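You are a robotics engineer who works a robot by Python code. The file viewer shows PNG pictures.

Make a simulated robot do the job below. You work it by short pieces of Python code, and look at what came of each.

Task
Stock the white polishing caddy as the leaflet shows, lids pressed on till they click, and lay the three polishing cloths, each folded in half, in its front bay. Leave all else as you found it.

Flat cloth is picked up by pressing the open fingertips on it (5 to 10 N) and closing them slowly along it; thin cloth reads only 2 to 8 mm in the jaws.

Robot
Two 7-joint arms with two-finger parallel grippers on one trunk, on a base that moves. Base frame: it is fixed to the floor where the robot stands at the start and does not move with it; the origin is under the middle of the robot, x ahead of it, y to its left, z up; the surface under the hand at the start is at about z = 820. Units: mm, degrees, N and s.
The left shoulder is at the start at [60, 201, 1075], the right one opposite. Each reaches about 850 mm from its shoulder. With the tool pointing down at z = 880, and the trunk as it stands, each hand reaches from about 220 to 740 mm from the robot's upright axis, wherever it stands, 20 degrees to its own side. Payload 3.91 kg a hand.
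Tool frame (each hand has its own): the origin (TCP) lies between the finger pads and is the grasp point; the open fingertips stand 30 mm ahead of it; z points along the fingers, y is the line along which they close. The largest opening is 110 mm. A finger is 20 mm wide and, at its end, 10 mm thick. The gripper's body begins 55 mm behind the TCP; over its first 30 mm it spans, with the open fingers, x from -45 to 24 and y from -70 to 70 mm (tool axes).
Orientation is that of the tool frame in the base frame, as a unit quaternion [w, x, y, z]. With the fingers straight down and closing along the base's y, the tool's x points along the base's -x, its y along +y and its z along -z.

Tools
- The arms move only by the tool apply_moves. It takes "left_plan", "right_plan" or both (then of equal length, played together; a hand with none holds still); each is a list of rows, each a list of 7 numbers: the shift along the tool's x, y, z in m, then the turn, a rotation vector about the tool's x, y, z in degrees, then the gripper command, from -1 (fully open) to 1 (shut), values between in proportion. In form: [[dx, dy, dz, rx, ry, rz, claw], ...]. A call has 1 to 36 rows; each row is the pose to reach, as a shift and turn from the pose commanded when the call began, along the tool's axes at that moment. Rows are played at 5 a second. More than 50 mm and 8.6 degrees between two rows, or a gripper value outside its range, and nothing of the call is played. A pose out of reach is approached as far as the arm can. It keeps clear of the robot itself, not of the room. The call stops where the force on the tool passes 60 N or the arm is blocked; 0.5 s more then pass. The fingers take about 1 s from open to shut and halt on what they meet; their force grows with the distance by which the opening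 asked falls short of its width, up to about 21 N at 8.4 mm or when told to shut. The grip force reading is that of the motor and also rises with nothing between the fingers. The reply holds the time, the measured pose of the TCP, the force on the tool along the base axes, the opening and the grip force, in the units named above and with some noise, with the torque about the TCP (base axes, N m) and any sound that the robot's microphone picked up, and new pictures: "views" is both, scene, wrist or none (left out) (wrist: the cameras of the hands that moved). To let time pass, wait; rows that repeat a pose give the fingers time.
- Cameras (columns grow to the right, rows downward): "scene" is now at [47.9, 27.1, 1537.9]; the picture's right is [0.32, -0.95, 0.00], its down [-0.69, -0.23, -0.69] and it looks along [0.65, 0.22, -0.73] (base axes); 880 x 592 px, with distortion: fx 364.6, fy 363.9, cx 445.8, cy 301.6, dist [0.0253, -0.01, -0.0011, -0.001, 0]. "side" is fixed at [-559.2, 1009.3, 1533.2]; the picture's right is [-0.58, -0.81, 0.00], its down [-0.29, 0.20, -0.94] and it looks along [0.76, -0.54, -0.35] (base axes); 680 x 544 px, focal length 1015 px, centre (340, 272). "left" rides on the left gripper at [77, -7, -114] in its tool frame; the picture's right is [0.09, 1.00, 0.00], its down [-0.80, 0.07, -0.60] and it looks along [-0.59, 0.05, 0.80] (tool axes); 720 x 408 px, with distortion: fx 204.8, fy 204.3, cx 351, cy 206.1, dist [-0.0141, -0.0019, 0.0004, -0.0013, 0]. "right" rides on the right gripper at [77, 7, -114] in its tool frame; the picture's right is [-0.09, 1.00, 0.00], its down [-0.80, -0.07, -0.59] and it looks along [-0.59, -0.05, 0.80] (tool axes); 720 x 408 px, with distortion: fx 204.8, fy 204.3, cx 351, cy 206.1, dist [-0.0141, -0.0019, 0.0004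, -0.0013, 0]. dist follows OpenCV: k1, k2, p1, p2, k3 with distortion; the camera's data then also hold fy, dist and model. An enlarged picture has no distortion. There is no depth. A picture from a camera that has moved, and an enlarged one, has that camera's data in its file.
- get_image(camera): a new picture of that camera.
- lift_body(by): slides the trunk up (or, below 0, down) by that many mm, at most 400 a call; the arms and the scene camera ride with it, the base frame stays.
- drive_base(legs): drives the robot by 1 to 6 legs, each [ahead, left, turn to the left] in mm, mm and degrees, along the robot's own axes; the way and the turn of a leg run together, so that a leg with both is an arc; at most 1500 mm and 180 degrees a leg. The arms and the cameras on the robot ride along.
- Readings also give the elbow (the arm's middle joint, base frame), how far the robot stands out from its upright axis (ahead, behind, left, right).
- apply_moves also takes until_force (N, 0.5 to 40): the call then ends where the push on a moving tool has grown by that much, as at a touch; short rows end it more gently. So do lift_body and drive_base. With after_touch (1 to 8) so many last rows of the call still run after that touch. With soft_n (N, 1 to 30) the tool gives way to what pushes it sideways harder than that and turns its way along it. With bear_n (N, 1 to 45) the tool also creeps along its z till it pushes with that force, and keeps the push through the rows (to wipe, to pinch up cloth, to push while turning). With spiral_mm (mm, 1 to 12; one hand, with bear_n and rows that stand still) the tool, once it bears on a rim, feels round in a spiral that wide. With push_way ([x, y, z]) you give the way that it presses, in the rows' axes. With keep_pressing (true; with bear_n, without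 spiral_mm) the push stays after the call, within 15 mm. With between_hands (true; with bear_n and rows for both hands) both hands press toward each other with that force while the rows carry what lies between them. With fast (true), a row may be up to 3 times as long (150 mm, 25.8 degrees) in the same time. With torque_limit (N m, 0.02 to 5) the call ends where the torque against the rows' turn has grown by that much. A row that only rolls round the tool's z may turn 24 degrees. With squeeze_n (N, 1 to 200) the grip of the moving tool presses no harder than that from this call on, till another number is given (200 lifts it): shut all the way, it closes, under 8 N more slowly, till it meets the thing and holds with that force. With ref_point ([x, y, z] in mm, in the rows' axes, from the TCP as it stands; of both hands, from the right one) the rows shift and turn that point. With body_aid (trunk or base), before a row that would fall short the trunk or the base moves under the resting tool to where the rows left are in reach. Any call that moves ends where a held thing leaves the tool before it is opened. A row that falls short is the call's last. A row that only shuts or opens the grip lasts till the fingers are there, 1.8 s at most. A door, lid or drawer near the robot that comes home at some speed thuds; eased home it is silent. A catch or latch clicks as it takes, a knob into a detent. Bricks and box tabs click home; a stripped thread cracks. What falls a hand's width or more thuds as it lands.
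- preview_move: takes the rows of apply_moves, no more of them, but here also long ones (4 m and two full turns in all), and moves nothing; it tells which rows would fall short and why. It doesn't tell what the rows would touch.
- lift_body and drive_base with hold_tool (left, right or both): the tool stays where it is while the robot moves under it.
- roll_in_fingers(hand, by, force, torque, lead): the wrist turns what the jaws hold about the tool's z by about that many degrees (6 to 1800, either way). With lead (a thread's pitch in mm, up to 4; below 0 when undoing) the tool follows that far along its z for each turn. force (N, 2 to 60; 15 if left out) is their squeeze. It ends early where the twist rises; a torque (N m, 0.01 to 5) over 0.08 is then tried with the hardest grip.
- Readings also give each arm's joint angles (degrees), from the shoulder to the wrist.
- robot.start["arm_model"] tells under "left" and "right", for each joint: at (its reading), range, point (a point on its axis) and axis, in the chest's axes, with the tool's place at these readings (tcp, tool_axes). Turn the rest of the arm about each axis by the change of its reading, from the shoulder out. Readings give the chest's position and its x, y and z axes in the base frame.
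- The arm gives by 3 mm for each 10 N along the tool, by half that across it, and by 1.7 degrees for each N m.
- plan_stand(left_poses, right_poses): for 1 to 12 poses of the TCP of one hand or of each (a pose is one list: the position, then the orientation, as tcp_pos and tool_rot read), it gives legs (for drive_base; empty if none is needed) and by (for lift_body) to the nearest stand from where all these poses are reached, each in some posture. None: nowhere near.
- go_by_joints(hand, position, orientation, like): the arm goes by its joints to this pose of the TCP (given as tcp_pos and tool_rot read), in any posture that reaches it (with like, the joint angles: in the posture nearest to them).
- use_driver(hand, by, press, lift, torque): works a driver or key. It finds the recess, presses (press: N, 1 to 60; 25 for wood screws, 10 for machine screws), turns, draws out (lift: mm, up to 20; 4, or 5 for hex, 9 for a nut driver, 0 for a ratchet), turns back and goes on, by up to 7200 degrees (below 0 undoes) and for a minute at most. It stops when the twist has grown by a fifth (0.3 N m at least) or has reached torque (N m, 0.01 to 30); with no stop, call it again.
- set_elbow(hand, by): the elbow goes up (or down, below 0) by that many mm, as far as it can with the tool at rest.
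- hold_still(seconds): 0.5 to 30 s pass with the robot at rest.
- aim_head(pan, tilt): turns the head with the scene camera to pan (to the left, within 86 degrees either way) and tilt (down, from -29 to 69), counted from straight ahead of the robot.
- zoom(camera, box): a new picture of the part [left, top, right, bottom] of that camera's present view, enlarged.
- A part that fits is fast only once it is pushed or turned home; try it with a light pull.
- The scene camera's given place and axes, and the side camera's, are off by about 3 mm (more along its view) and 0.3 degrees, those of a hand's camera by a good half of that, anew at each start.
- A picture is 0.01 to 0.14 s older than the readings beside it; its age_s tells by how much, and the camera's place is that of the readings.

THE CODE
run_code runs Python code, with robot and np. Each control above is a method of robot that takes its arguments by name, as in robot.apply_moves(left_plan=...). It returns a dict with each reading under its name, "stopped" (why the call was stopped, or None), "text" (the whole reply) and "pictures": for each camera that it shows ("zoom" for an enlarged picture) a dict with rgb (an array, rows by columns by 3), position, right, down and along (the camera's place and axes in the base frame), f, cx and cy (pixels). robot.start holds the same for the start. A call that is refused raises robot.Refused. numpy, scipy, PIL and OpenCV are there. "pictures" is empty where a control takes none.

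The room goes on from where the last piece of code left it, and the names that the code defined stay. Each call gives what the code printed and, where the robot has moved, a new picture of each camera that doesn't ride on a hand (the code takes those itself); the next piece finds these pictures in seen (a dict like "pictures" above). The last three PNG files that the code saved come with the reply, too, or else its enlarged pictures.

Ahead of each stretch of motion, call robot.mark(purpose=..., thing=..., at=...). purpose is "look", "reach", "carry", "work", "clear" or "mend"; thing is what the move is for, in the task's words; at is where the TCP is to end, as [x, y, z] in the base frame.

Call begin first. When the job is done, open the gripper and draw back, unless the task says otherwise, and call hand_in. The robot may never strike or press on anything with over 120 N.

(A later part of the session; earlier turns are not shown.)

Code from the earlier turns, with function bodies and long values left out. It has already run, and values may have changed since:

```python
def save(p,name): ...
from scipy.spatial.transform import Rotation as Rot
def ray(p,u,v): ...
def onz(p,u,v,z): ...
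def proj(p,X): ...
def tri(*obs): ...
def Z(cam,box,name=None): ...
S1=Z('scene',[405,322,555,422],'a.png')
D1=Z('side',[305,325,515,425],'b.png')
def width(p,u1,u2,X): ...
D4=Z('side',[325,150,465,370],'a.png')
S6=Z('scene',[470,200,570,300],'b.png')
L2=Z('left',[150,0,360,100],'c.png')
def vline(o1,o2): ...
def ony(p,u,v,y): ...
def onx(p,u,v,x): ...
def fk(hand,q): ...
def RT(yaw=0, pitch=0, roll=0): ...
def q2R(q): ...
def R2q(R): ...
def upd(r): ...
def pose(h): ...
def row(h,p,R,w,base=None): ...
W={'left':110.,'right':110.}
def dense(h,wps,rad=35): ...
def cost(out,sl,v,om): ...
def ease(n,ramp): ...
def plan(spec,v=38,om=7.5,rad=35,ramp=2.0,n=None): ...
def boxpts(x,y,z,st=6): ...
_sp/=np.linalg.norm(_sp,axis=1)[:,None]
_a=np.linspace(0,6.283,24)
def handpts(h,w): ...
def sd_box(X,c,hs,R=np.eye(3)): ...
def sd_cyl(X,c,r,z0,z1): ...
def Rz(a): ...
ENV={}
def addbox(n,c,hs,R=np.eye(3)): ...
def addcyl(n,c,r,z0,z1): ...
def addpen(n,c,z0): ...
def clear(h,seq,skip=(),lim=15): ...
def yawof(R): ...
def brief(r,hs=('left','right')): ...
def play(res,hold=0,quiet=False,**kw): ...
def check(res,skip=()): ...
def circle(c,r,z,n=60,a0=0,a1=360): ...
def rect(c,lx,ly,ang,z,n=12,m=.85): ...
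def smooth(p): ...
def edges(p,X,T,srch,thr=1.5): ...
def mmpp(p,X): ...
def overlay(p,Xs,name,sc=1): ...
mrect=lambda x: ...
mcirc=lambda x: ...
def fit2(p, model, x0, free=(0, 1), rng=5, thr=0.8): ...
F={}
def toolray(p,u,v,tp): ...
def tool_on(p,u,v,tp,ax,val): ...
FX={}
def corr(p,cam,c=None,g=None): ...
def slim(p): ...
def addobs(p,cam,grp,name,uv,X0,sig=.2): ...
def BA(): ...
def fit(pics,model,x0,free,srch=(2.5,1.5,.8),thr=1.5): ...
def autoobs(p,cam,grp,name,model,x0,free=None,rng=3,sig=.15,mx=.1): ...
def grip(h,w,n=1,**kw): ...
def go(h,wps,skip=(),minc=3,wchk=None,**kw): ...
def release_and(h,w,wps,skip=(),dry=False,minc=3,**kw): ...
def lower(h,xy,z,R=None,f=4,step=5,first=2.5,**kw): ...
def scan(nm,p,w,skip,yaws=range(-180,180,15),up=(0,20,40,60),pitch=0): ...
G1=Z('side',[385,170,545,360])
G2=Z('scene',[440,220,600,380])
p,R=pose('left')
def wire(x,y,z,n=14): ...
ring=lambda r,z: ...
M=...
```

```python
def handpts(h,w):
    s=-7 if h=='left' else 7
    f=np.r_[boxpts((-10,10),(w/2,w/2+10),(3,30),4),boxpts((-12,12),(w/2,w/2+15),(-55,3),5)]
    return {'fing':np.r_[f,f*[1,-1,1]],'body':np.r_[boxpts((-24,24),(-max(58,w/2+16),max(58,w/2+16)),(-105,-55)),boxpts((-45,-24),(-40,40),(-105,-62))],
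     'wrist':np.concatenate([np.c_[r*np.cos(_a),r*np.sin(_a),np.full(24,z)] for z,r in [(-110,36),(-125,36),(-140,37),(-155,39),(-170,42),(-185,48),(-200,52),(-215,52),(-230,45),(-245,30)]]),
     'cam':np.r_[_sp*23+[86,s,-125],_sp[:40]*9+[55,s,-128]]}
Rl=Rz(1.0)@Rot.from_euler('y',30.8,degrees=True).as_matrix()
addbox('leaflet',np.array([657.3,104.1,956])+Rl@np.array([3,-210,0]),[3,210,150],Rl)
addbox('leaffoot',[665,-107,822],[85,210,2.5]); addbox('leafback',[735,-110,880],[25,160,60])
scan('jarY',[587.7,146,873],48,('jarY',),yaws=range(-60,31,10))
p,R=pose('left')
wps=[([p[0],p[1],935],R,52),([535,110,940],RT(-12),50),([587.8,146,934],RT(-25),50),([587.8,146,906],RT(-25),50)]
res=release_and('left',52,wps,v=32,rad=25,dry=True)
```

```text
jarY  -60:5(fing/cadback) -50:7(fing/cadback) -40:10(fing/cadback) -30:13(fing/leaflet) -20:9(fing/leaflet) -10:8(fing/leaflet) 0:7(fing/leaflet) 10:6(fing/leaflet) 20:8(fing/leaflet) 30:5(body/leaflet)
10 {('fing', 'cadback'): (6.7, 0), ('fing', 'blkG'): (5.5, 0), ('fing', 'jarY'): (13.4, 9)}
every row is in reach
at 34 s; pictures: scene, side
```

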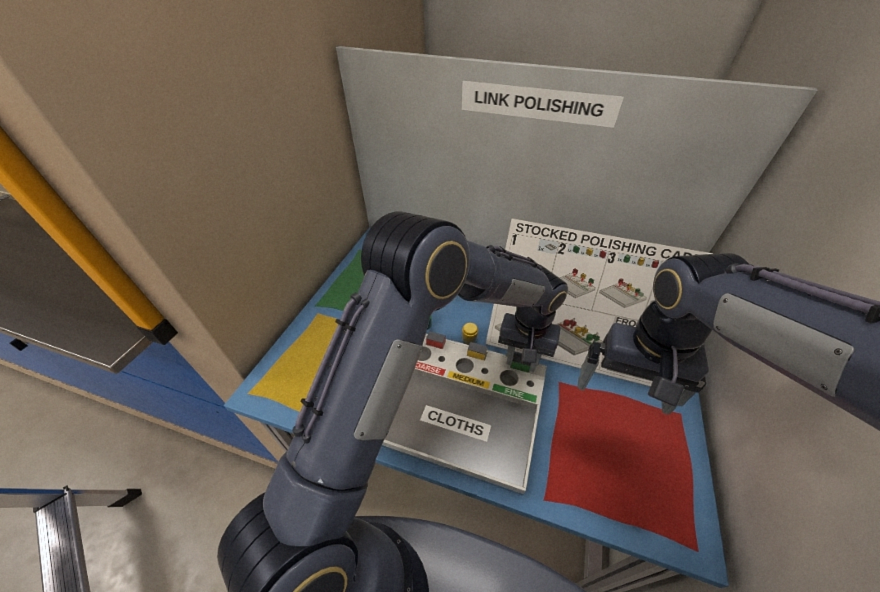

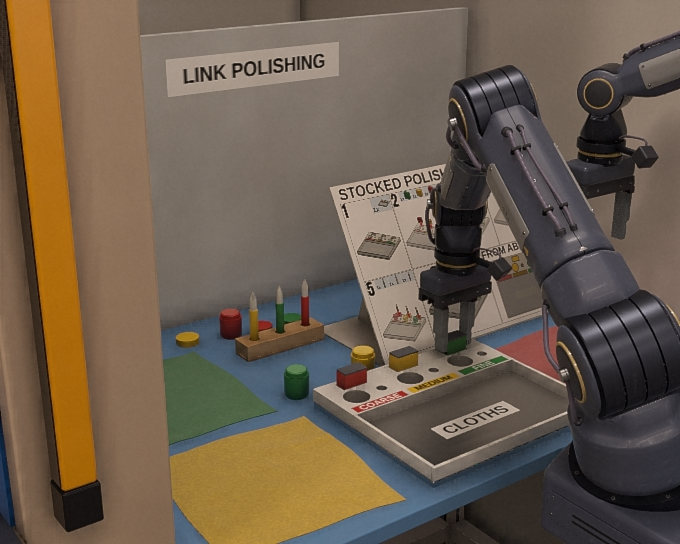

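```python
wps=[([p[0],p[1],935],R,52),([535,110,940],RT(-14),50),([587.8,146,934],RT(-28),50),([587.8,146,906],RT(-28),50)]
robot.mark(purpose="reach",thing="yellow jar",at=[587.8,146,873])
r=release_and('left',52,wps,v=32,rad=25)
H11=Z('left',[285,90,425,190],'a.png')
def mjar(x):
    a,ta=circle(x[:2],x[3],x[2]); return a,ta
q=corr(H11,'left')
x,e,n=fit2(q,mcirc,[587.8,146,863.6,14.5],(0,1,3),rng=3); print(x,e,n)
overlay(q,[mcirc(x)[0],circle(x,19,854)[0],circle(x,16.4,863)[0]],'b.png')
```

```text
11 {('fing', 'cadback'): (6.7, 0), ('fing', 'blkG'): (5.5, 0), ('fing', 'jarY'): (13.4, 10)}
left [587.7, 146.0, 905.0] yaw -27.9 z [-0.001, -0.004, -1.0] F [-0.3, 0.2, 0.0] w 49.4 gf 0.0 elbow [333.0, 240.0, 1270.0]
{'time': 36.4, "left joints allow a turn about the tool's z of": [180.0, -220.0], 'robot x, y, heading': [0.5, 3.5, 0.1], 'chest position': [2.4, 0.0, 1074.6]}
[588.95 146.12 863.6   14.45] 0.034999048070787665 47
at 36 s; pictures: scene, side, a.png, b.png
```

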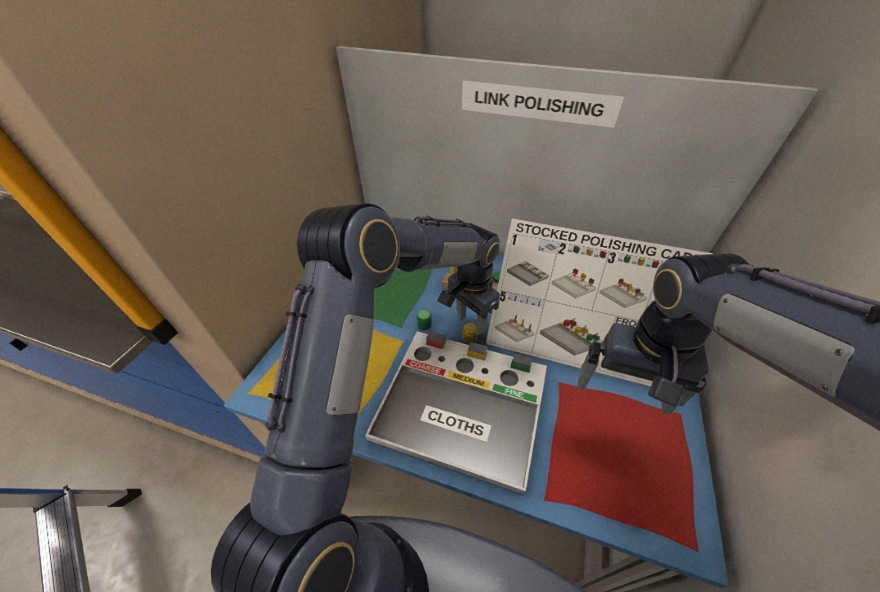

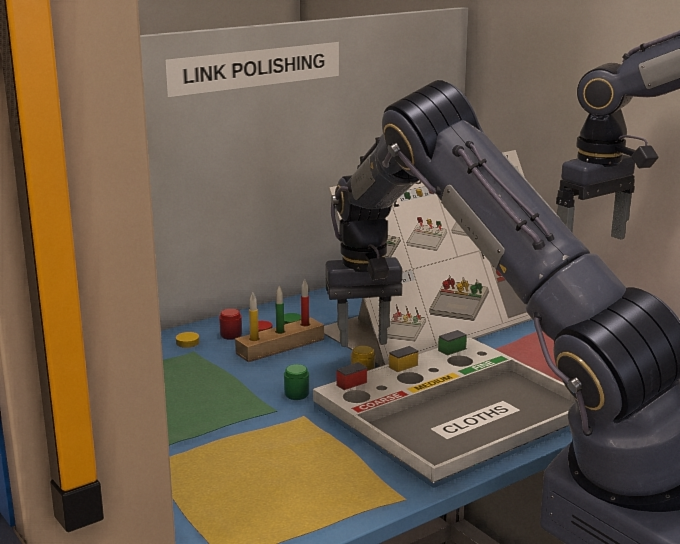

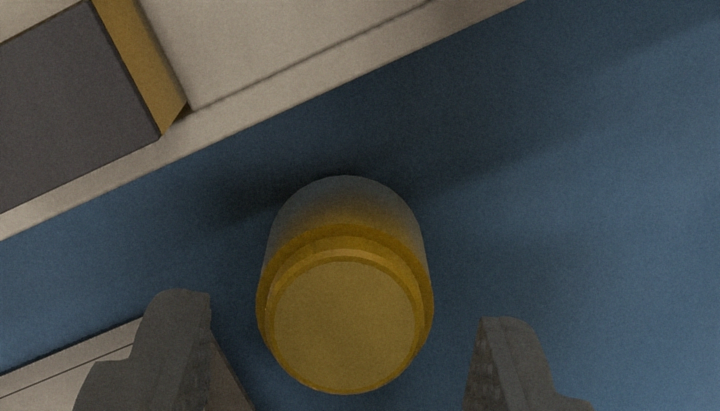

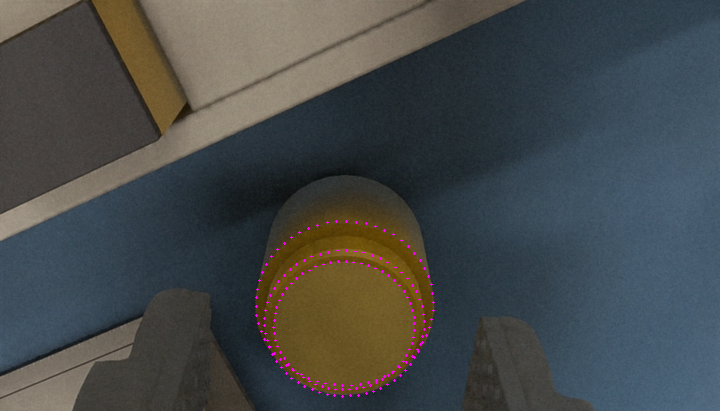

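```python
go('left',[([588.6,146.0,873.5],RT(-28),50)],v=16)
r=grip('left',0)
H12=Z('left',[285,110,425,210],'a.png'); p,R=pose('left')
x,e,n=fit2(corr(H12,'left'),mcirc,[588.6,146,863.6,14.5],(0,1,3),rng=2); off=R.T@(x[:3]-p); print(x,e,n,off)
assert 35<r['left_width']<39.5
del ENV['jarY']
tg=FX['hjY'][:2]-(RT(0)@off)[:2]; print(tg)
robot.mark(purpose="carry",thing="yellow jar",at=[tg[0],tg[1],883.5])
go('left',[([p[0],p[1],946],R,0),([tg[0],tg[1],946],RT(0),0),([tg[0],tg[1],909],RT(0),0)],v=28,rad=22,wchk=38)
H13=Z('left',[285,100,425,200],'b.png')
D10=Z('side',[365,325,465,405],'c.png')
```

```text
4 rows {('fing', 'jarY'): (5.7, 3), ('fing', 'leaflet'): (10.9, 3)}
left [588.4, 145.9, 873.7] yaw -27.9 z [-0.003, 0.003, -1.0] F [-0.1, 0.1, 0.1] w 49.4 gf 0.1 elbow [344.1, 236.0, 1255.0]
{'time': 37.5, "left joints allow a turn about the tool's z of": [180.0, -220.0], 'robot x, y, heading': [0.5, 3.5, 0.1], 'chest position': [2.4, -0.1, 1074.6]}
left [588.0, 145.9, 874.0] yaw -27.9 z [-0.005, 0.003, -1.0] F [0.0, 0.1, 0.2] w 36.6 gf 20.8 elbow [344.0, 236.0, 1254.0]
{'time': 38.7, "left joints allow a turn about the tool's z of": [180.0, -220.0], 'robot x, y, heading': [0.5, 3.5, 0.1], 'chest position': [2.4, 0.0, 1074.6]}
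[588.6  145.77 863.6   14.47] 0.03014678010853928 34 [-0.65  0.16 10.4 ]
[490.86 129.97]
10 rows {}
left [490.7, 130.5, 908.2] yaw 0.1 z [0.004, -0.004, -1.0] F [0.1, 0.0, -0.7] w 36.6 gf 21.4 elbow [282.0, 228.0, 1328.0]
{'time': 41.1, "left joints allow a turn about the tool's z of": [220.0, -210.0], 'robot x, y, heading': [0.5, 3.5, 0.1], 'chest position': [2.1, 0.0, 1074.6]}
at 41 s; pictures: scene, side, a.png, b.png, c.png
```

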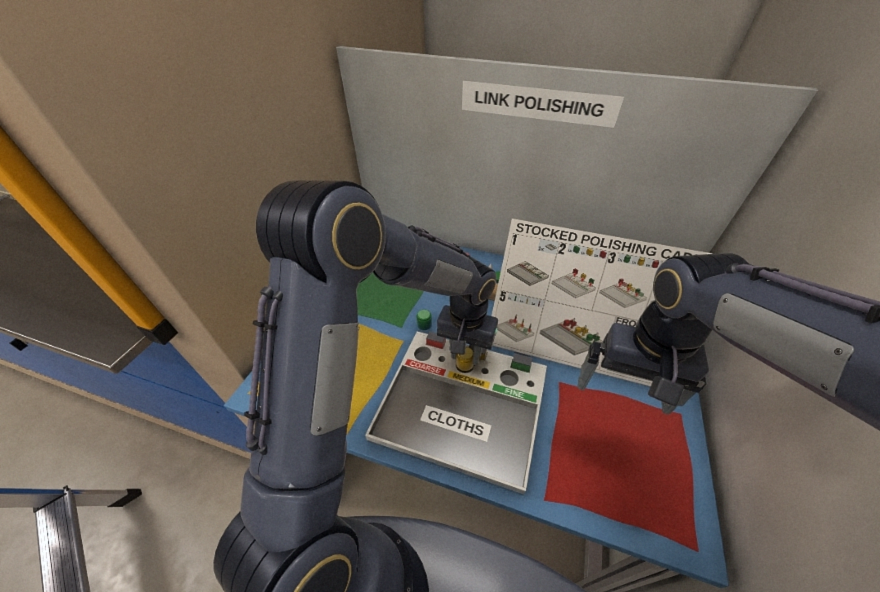

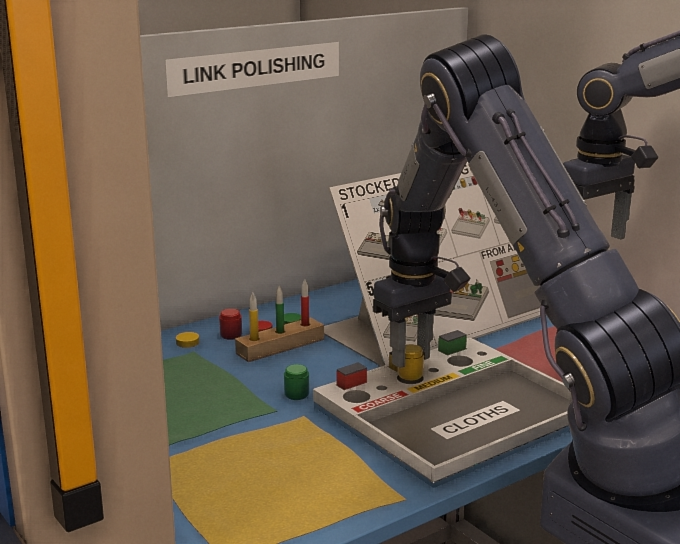

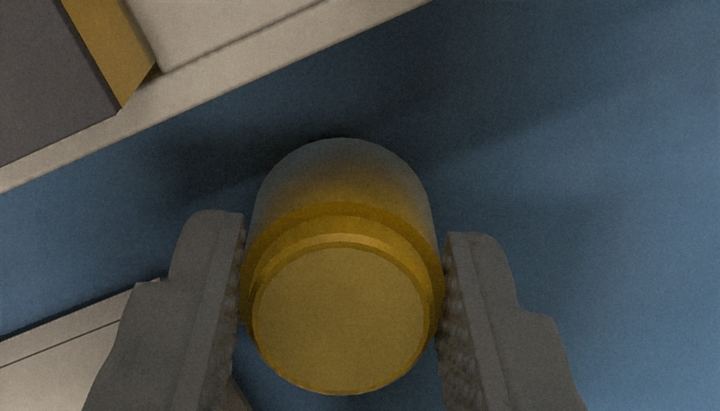

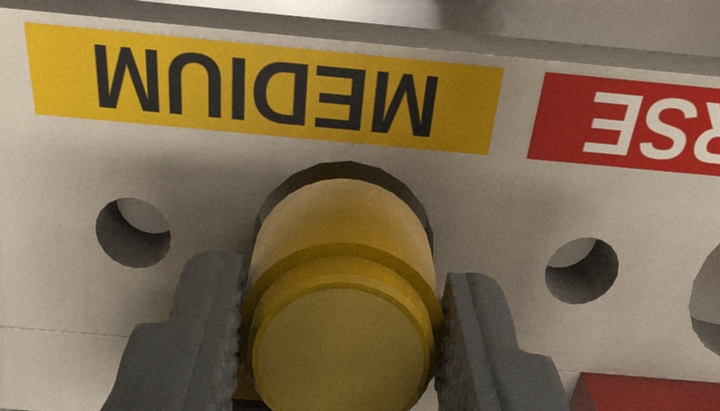

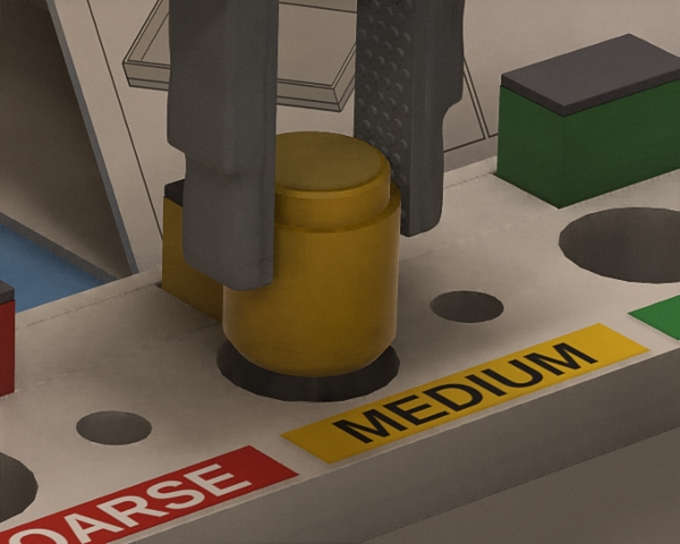

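```python
def caddy_shift(pic,ks):
    q=corr(pic,'left'); ds=[]
    for k in ks:
        m,x0=F[k]; x,e,n=fit2(q,m,x0,(0,1,3),rng=2.5)
        if e<.1 and n>40: ds.append(x[:2]-np.array(x0[:2]))
        print(k,(x[:2]-np.array(x0[:2])).round(2),round(e,2),n,end='; ')
    return np.mean(ds,0)
p,R=pose('left')
d=caddy_shift(H13,('hpY','hpR'))
x,e,n=fit2(corr(H13,'left'),mcirc,[p[0]+.6,p[1],p[2]-10.4,14.47],(0,1),rng=2); print('jar',x,e,n)
err=FX['hjY'][:2]+d-x[:2]; print('err',err)
assert np.abs(err).max()<2.5
r=lower('left',p[:2]+err,882,RT(0))
Z('side',[365,325,465,405],'c.png');
```

```text
hpY [0.11 0.13] 0.03 60; hpR [0.15 0.03] 0.03 60; jar [490.98 130.18 897.8   14.47] 0.02719865117859069 42
err [0.67 0.03]
STOPPED: stopped in row 6 (left hand): the force on the tool changed by as much as was asked; the commanded pose now lies on the row's line, as far along as the tool got
left [491.6, 130.1, 884.1] yaw -0.0 z [0.0, 0.006, -1.0] F [0.0, 0.1, -0.5] w 36.6 gf 20.9 elbow [295.0, 221.0, 1317.0]
{'time': 43.1, "left joints allow a turn about the tool's z of": [230.0, -210.0], 'robot x, y, heading': [0.5, 3.5, 0.1], 'chest position': [2.1, -0.1, 1074.6], 'stopped in row 6 (left hand)': "the force on the tool changed by as much as was asked; the commanded pose now lies on the row's line, as far along as the tool got"}
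at 43 s; pictures: scene, side, c.png
```

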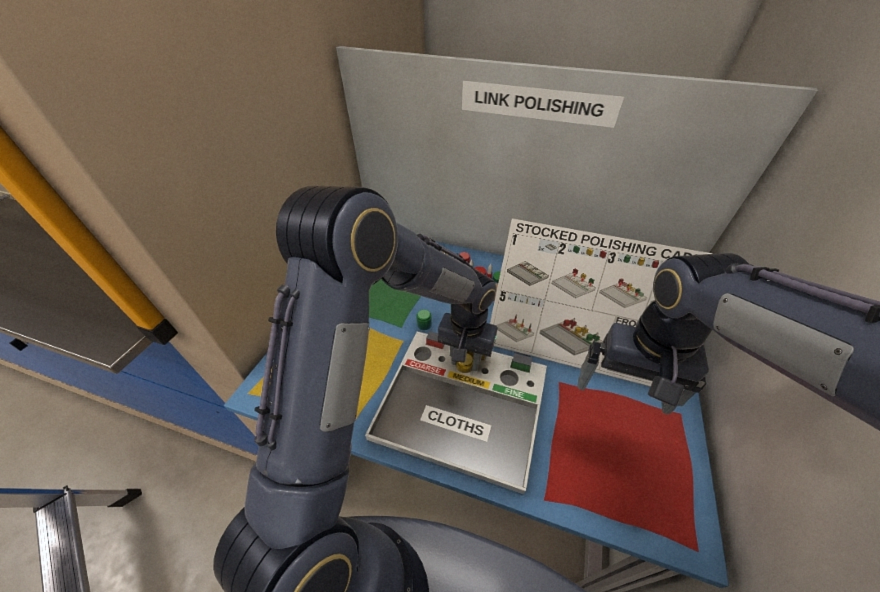

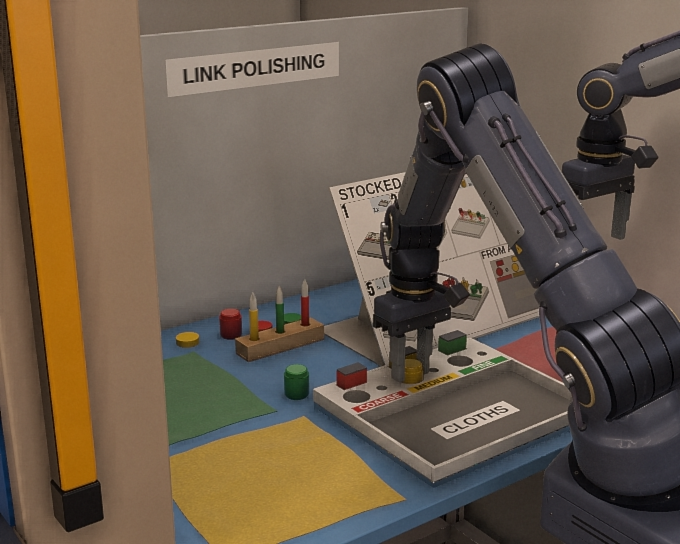

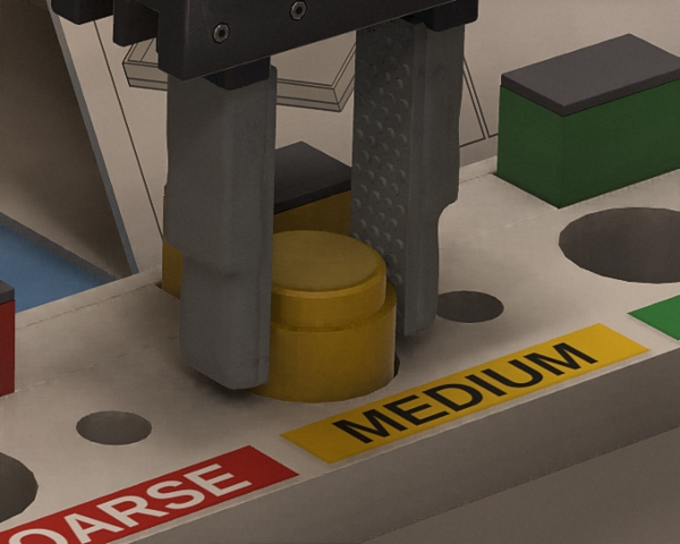

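```python
addcyl('jarY',FX['hjY'],19,830,874)
p,R=pose('left')
robot.mark(purpose="reach",thing="green jar",at=[593.3,266.2,873.5])
r=release_and('left',50,[([p[0],p[1],932],R,50),([593.3,266.2,930],RT(0),50),([593.3,266.2,906],RT(0),50)],v=30,rad=20)
H14=Z('left',[285,90,425,190],'a.png')
q=corr(H14,'left')
x,e,n=fit2(q,mcirc,[593.3,266.2,863.6,14.5],(0,1,3),rng=3); print(x,e,n)
overlay(q,[mcirc(x)[0],circle(x,19,854)[0]],'a.png')
```

```text
11 {('fing', 'cadback'): (4.4, 0), ('fing', 'jarY'): (5.9, 0), ('fing', 'jarG'): (13.4, 10)}
left [593.5, 267.2, 905.4] yaw -0.0 z [0.0, -0.004, -1.0] F [-0.3, 0.2, 0.2] w 49.8 gf 0.0 elbow [323.0, 283.0, 1271.0]
{'time': 46.1, "left joints allow a turn about the tool's z of": [190.0, -200.0], 'robot x, y, heading': [0.5, 3.5, 0.1], 'chest position': [2.3, 0.3, 1074.6]}
[593.15 266.62 863.6   14.45] 0.030267459018192618 60
at 46 s; pictures: scene, side, a.png
```

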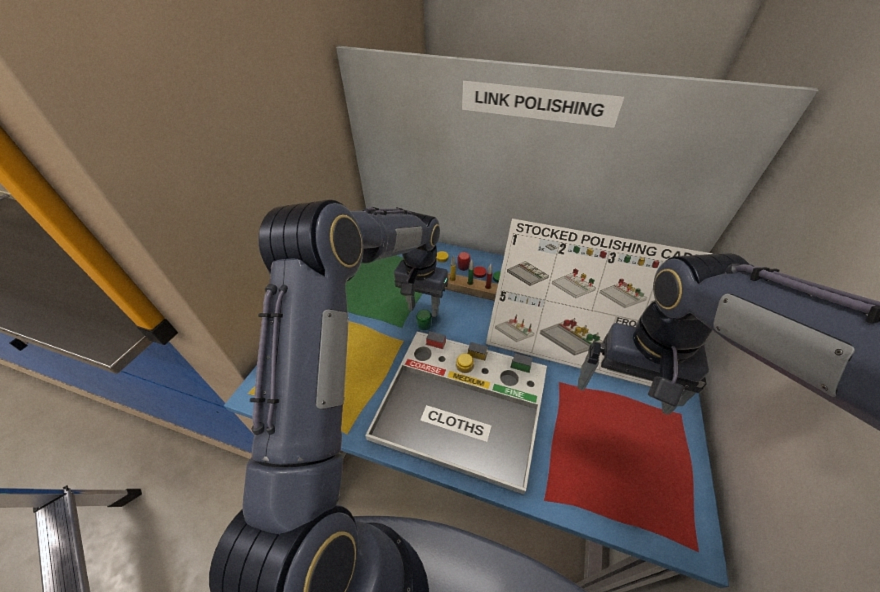

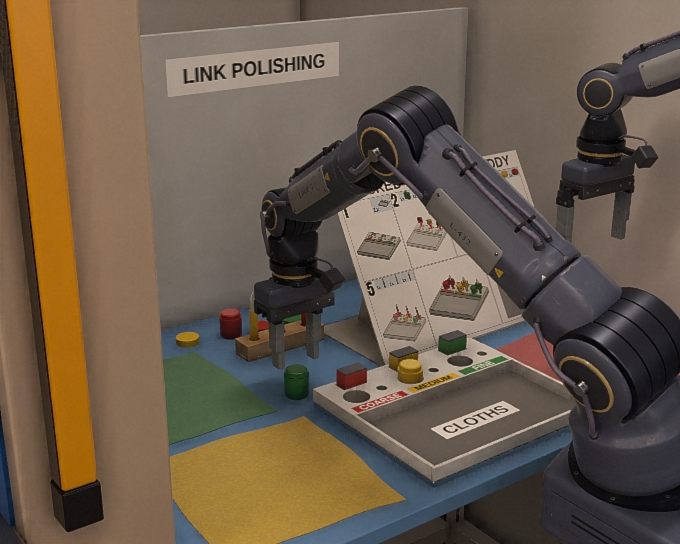

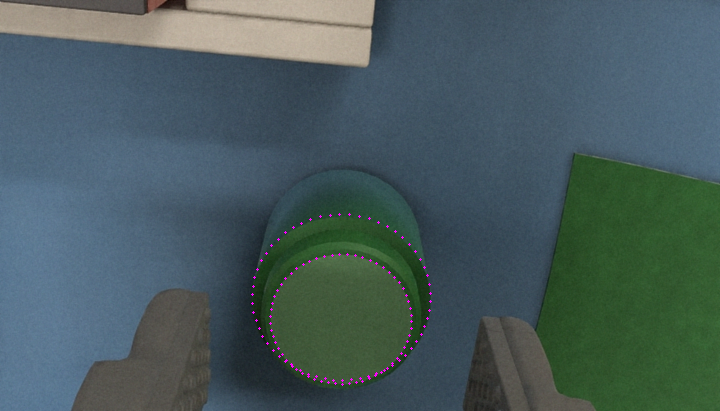

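```python
go('left',[([x[0],x[1],873.5],RT(0),50)],v=16)
r=grip('left',0)
H15=Z('left',[285,110,425,210]); p,R=pose('left')
x,e,n=fit2(corr(H15,'left'),mcirc,x,(0,1),rng=2); off=R.T@(x[:3]-p); print(x,e,n,off)
assert 35<r['left_width']<39.5
del ENV['jarG']
tg=FX['hjG'][:2]-(RT(0)@off)[:2]; print(tg)
robot.mark(purpose="carry",thing="green jar",at=[tg[0],tg[1],884])
go('left',[([p[0],p[1],950],R,0),([tg[0],tg[1],950],RT(0),0),([tg[0],tg[1],909],RT(0),0)],v=34,rad=25,wchk=38)
H16=Z('left',[285,105,425,205],'b.png')
p,R=pose('left')
d=caddy_shift(H16,('hpY','hpG'))
x,e,n=fit2(corr(H16,'left'),mcirc,list(p+R@off)+[14.47],(0,1),rng=2); print('jar',x,e,n)
err=FX['hjG'][:2]+d-x[:2]; print('err',err)
assert np.abs(err).max()<2.5 and e<.1
r=lower('left',p[:2]+err,882,RT(0))
Z('side',[405,310,505,390],'c.png');
```

```text
4 rows {('fing', 'jarG'): (5.5, 1)}
left [593.7, 266.4, 873.6] yaw -0.0 z [0.0, -0.004, -1.0] F [-0.2, 0.0, 0.1] w 49.8 gf 0.1 elbow [334.0, 282.0, 1256.0]
{'time': 47.4, "left joints allow a turn about the tool's z of": [190.0, -200.0], 'robot x, y, heading': [0.5, 3.5, 0.1], 'chest position': [2.3, 0.3, 1074.6]}
left [593.8, 266.4, 873.7] yaw -0.0 z [-0.002, -0.004, -1.0] F [-0.5, 0.8, 2.9] w 36.8 gf 21.2 elbow [334.0, 282.0, 1255.0]
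{'time': 48.4, "left joints allow a turn about the tool's z of": [190.0, -200.0], 'robot x, y, heading': [0.5, 3.5, 0.1], 'chest position': [2.1, 0.3, 1074.6]}
[593.21 266.12 863.6   14.45] 0.03242796877490829 56 [ 0.57 -0.24 10.1 ]
[492.54  30.34]
13 rows {}
left [491.0, 29.4, 907.2] yaw -0.3 z [0.004, 0.002, -1.0] F [-0.4, 0.0, -0.5] w 36.8 gf 21.4 elbow [294.0, 165.0, 1316.0]
{'time': 51.4, "left joints allow a turn about the tool's z of": [230.0, -190.0], 'robot x, y, heading': [0.5, 3.5, 0.1], 'chest position': [2.1, -0.4, 1074.6]}
hpY [0.15 0.24] 0.03 60; hpG [0.04 0.14] 0.05 60; jar [490.51  29.12 897.1   14.47] 0.04346584520076939 48
err [1.55 1.17]
STOPPED: stopped in row 6 (left hand): the force on the tool changed by as much as was asked; the commanded pose now lies on the row's line, as far along as the tool got
left [492.9, 31.3, 883.8] yaw 0.1 z [0.002, 0.002, -1.0] F [-0.3, 0.1, -0.6] w 36.8 gf 21.2 elbow [304.0, 160.0, 1305.0]
{'time': 53.4, "left joints allow a turn about the tool's z of": [230.0, -190.0], 'robot x, y, heading': [0.5, 3.5, 0.1], 'chest position': [2.1, -0.4, 1074.6], 'stopped in row 6 (left hand)': "the force on the tool changed by as much as was asked; the commanded pose now lies on the row's line, as far along as the tool got"}
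at 53 s; pictures: scene, side, b.png, c.png
```

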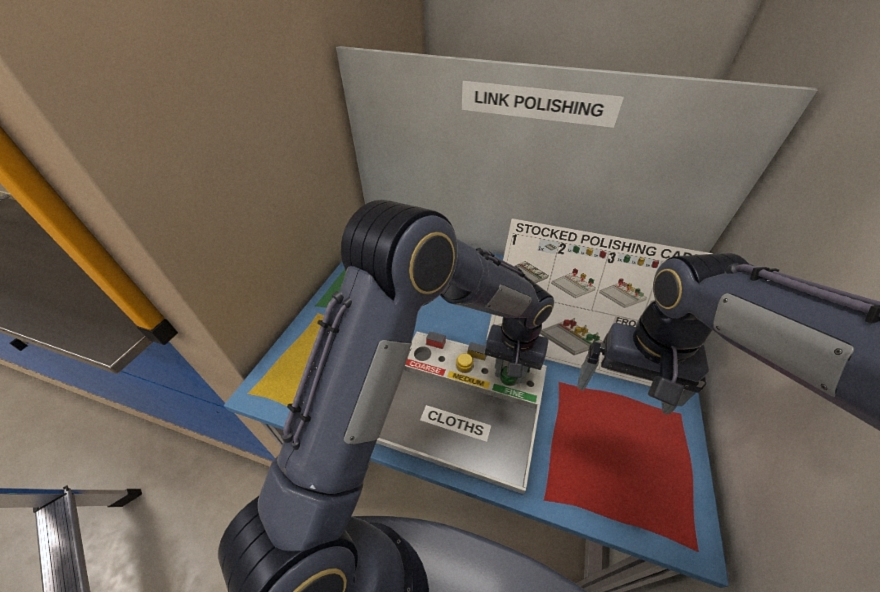

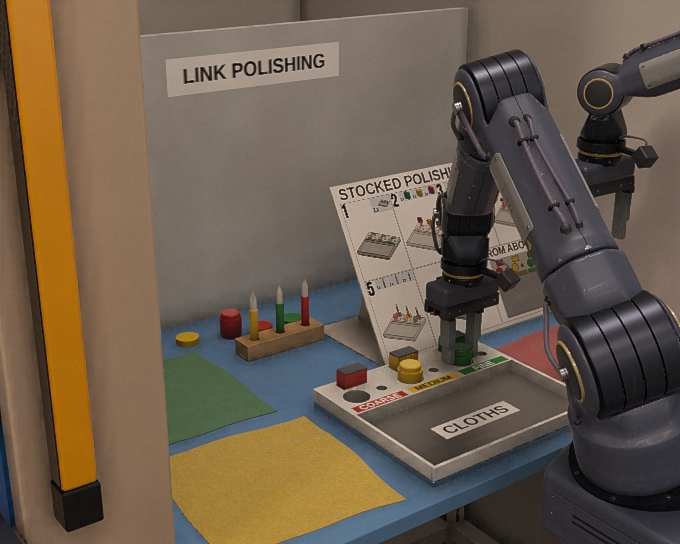

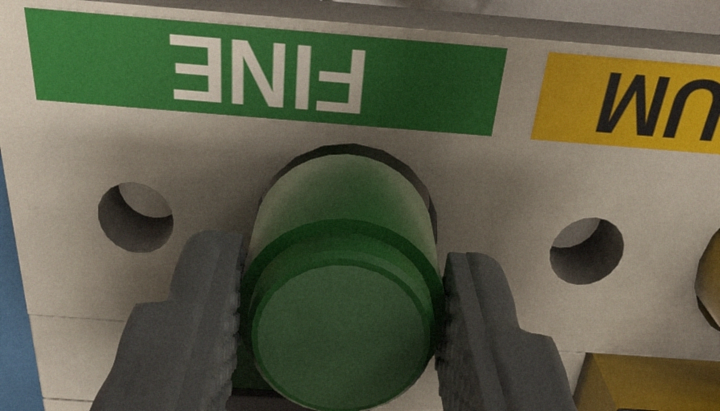

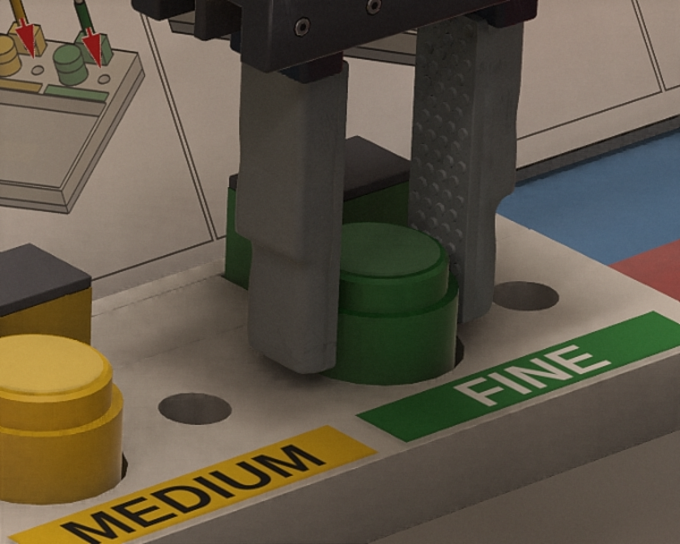

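```python
addcyl('jarG',FX['hjG'],19,830,874)
p,R=pose('left')
robot.mark(purpose="reach",thing="red jar",at=[841,237,873.5])
r=release_and('left',50,[([p[0],p[1],935],R,50),([500,120,942],RT(0),50)],v=30,rad=22)
r=upd(robot.lift_body(by=68)); brief(r); print(r['trunk travel left (down, up)'],r['stands out'])
for h in ('left','right'):
    p,R=pose(h); print(h,clear(h,[(p+np.array([175,130,0])*t,R,W[h]) for t in np.linspace(0,1,8)],lim=60))
```

```text
8 {('fing', 'cadback'): (4.2, 0), ('fing', 'jarG'): (4.8, 1)}
left [500.1, 120.2, 941.6] yaw 0.1 z [-0.008, -0.004, -1.0] F [-0.2, 0.3, 0.0] w 49.8 gf 0.1 elbow [273.0, 223.0, 1336.0]
{'time': 55.8, "left joints allow a turn about the tool's z of": [220.0, -200.0], 'robot x, y, heading': [0.5, 3.5, 0.1], 'chest position': [2.0, -0.0, 1074.6]}
left [500.3, 120.1, 1009.6] yaw 0.1 z [-0.008, -0.002, -1.0] F [-0.3, 0.3, 0.1] w 49.8 gf 0.1 elbow [273.0, 223.0, 1405.0]
right [399.2, -140.9, 1127.7] yaw -0.0 z [0.004, 0.004, -1.0] F [-0.2, 0.2, -0.1] w 110.1 gf 0.1 elbow [138.0, -255.0, 1468.0]
{'time': 57.2, 'robot x, y, heading': [0.5, 3.5, 0.1], 'chest position': [2.3, -0.1, 1143.1]}
[-587.0, 3.0] [560.0, 290.0, 290.0, 320.0]
left {}
right {}
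at 57 s; pictures: scene, side
```

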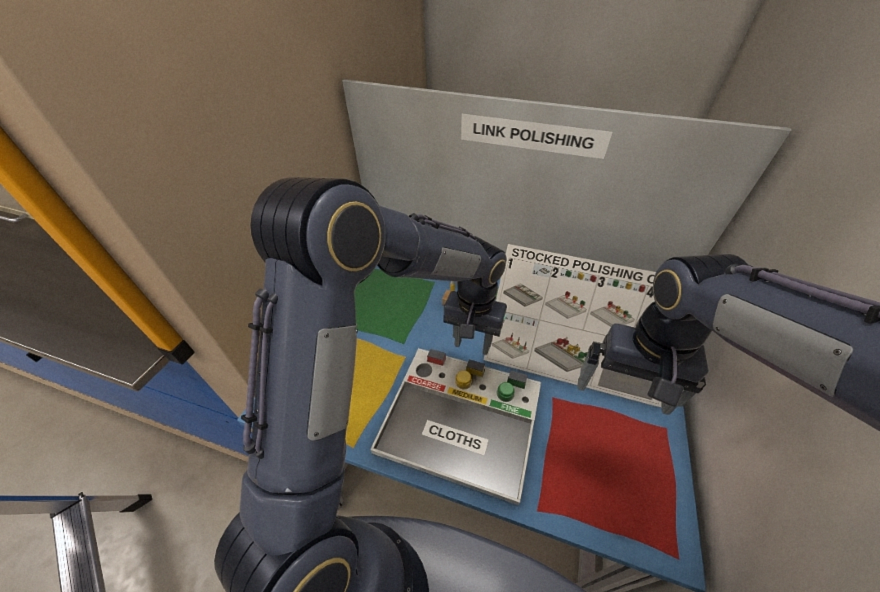

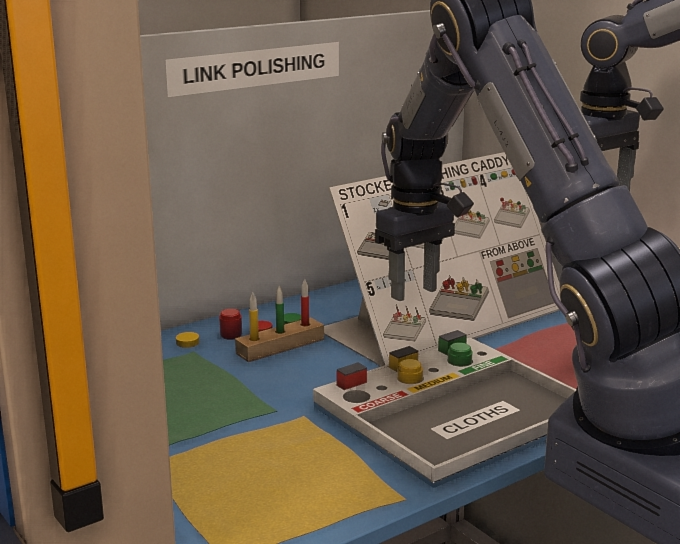

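```python
print(ony(seen['side'],548,476,232))
Z('side',[520,380,680,544],'a.png')
assert ony(seen['side'],548,476,232)[2]>885
r=upd(robot.drive_base(legs=[[175,130,0]])); brief(r); print(r['trunk travel left (down, up)'],r['stands out'])
```

```text
[120.34 232.   906.24]
left [676.9, 255.6, 1009.8] yaw 0.1 z [-0.008, -0.002, -1.0] F [-0.3, 0.3, 0.1] w 49.8 gf 0.1 elbow [449.0, 358.0, 1405.0]
right [576.0, -5.3, 1128.0] yaw -0.0 z [0.002, 0.004, -1.0] F [-0.1, 0.2, 0.0] w 110.1 gf 0.0 elbow [315.0, -120.0, 1468.0]
{'time': 59.3, 'robot x, y, heading': [177.9, 134.9, 0.1], 'chest position': [178.9, 135.0, 1143.1]}
[-587.0, 3.0] [560.0, 290.0, 290.0, 320.0]
at 59 s; pictures: scene, side, a.png
```

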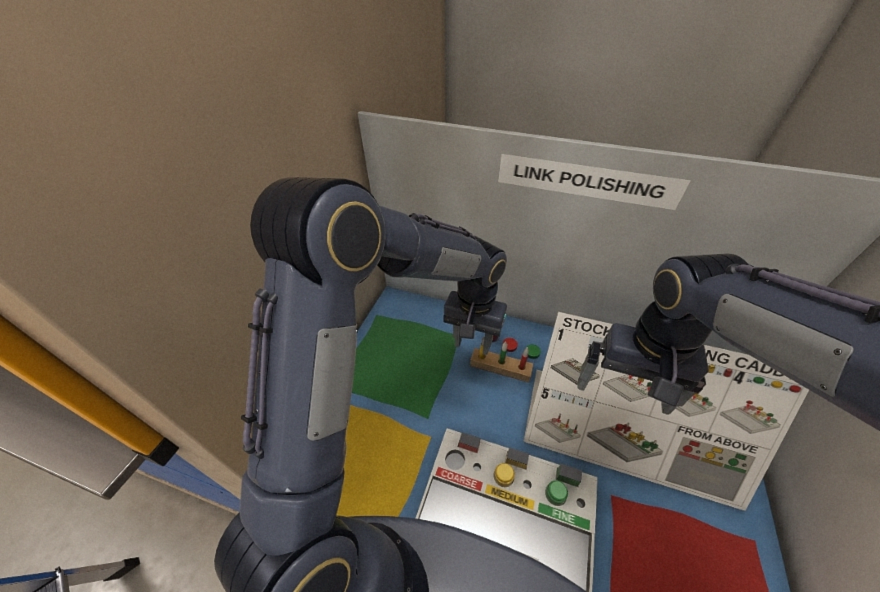

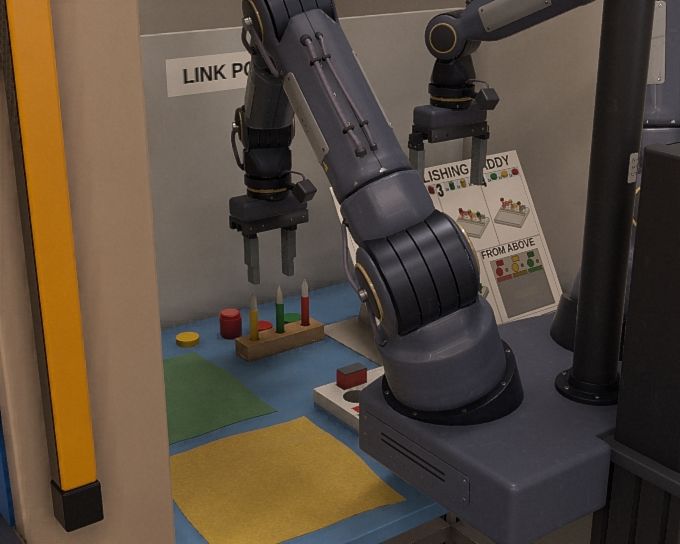

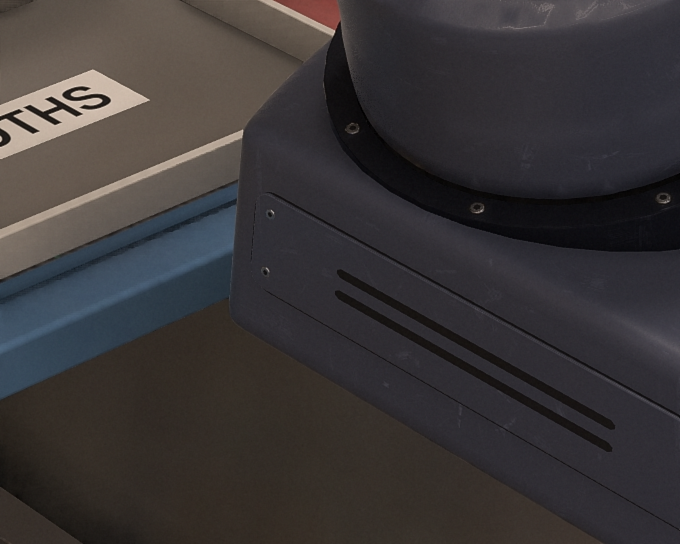

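```python
S8=Z('scene',[440,425,600,530],'a.png')
q=corr(S8,'scene')
for k in ('hjR','hpR','hpY','hpG'):
    m,x0=F[k]; x,e,n=fit2(q,m,x0,(0,1,3),rng=7); print(k,(x[:2]-x0[:2]).round(2),round(e,2),n)
S9=Z('scene',[455,310,565,390],'b.png')
q=corr(S9,'scene')
for k,x0 in (('lidR',[826.6,184.3,831.5,19.3]),('lidG',[825,125,831.5,19.3])):
    print(k,*fit2(q,mcirc,x0,(0,1,3),rng=7))
H17=robot.get_image(camera='left')['pictures']['left']; save(H17,'c.png')
H17z=Z('left',[240,130,400,230])
print(proj(H17,[[841,237,864],[858,311,832],[753,243,928]]))
```

```text
hjR [-0.1   0.06] 0.08 60
hpR [-0.18  0.05] 0.02 60
hpY [-0.16  0.01] 0.02 60
hpG [-0.15 -0.03] 0.02 60
lidR [826.82 185.54 831.5   19.26] 0.053115484101908805 57
lidG [824.8  124.98 831.5   19.29] 0.06535531515428898 56
[[332.09 228.9 ]
 [371.87 226.74]
 [335.61 211.24]]
at 59 s; pictures: a.png, b.png, c.png
```

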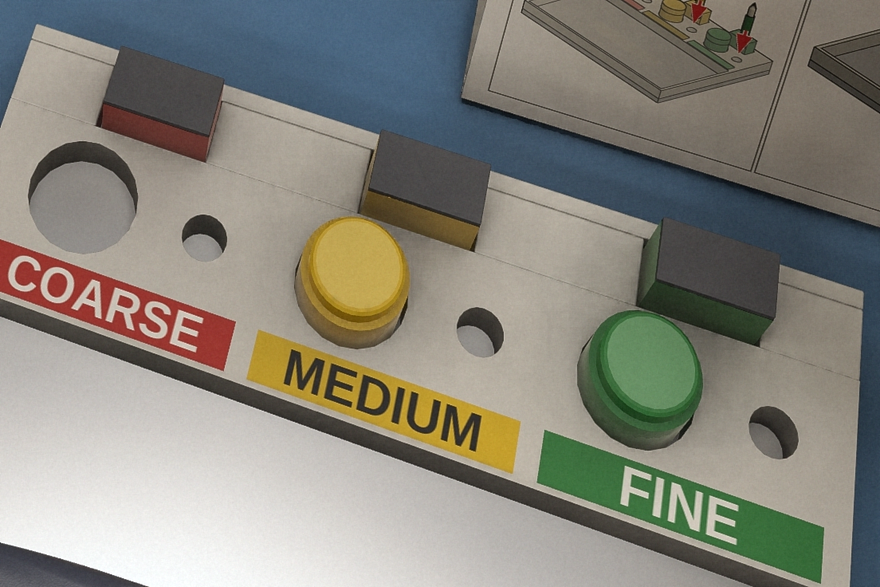

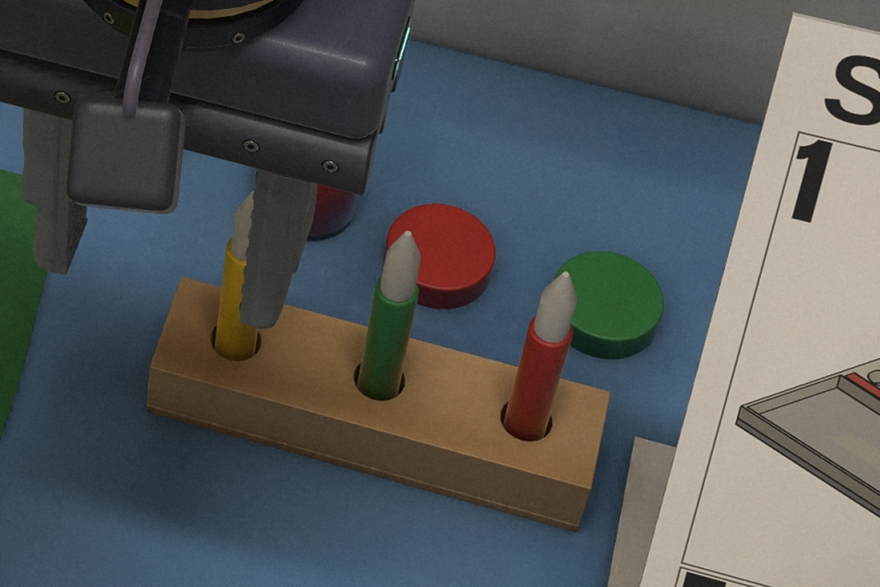

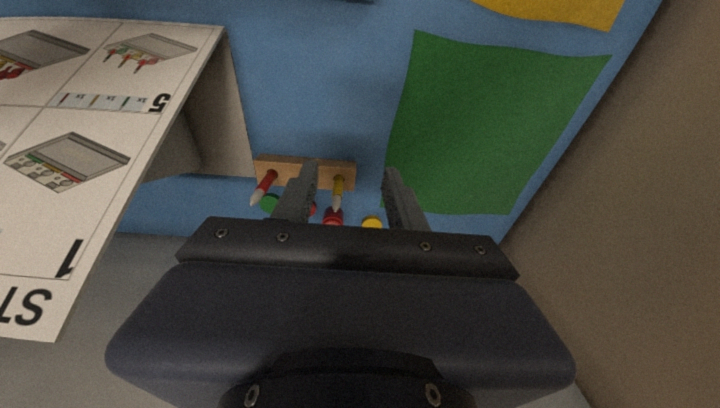

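```python
addcyl('lidR',[826.8,185.3],19.7,820,832); addcyl('lidG',[824.8,125],19.7,820,832)
res=plan({'left':[([841.2,238,992],RT(0),50),([841.2,238,906],RT(0),50)],'right':[([560,-180,1090],RT(0),110)]},v=32,rad=40)
for h,seq in res.items(): print(h,clear(h,seq))
t=robot.preview_move(**{h+'_plan':[row(h,*s) for s in seq] for h,seq in res.items()})['text']; print(t)
assert 'every row' in t
r=play(res)
H18=Z('left',[270,80,430,200],'a.png')
q=corr(H18,'left')
x,e,n=fit2(q,mcirc,[841.2,238,863.6,14.5],(0,1,3),rng=3); print(x,e,n)
overlay(q,[mcirc(x)[0],circle(x,19,854)[0]],'a.png')
print(clear('left',[(np.array([x[0],x[1],873.5]),RT(0),50)]))
```

```text
left {('fing', 'jarR'): (13.1, 9)}
right {}
every row is in reach
left [840.9, 237.3, 905.9] yaw 0.1 z [-0.006, 0.002, -1.0] F [0.1, 0.1, 0.2] w 49.8 gf 0.1 elbow [561.0, 310.0, 1233.0]
right [559.9, -180.2, 1090.2] yaw -0.0 z [0.004, 0.004, -1.0] F [0.1, 0.3, -0.1] w 110.1 gf 0.1 elbow [292.0, -164.0, 1462.0]
{'time': 62.2, "left joints allow a turn about the tool's z of": [200.0, -170.0], "right joints allow a turn about the tool's z of": [250.0, -170.0], 'robot x, y, heading': [177.8, 134.8, 0.0], 'chest position': [178.8, 134.1, 1143.1]}
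[840.69 238.14 863.6   14.43] 0.02659329857746684 46
{('fing', 'jarR'): (5.1, 0), ('fing', 'lidR'): (11.5, 0)}
at 62 s; pictures: scene, side, a.png
```

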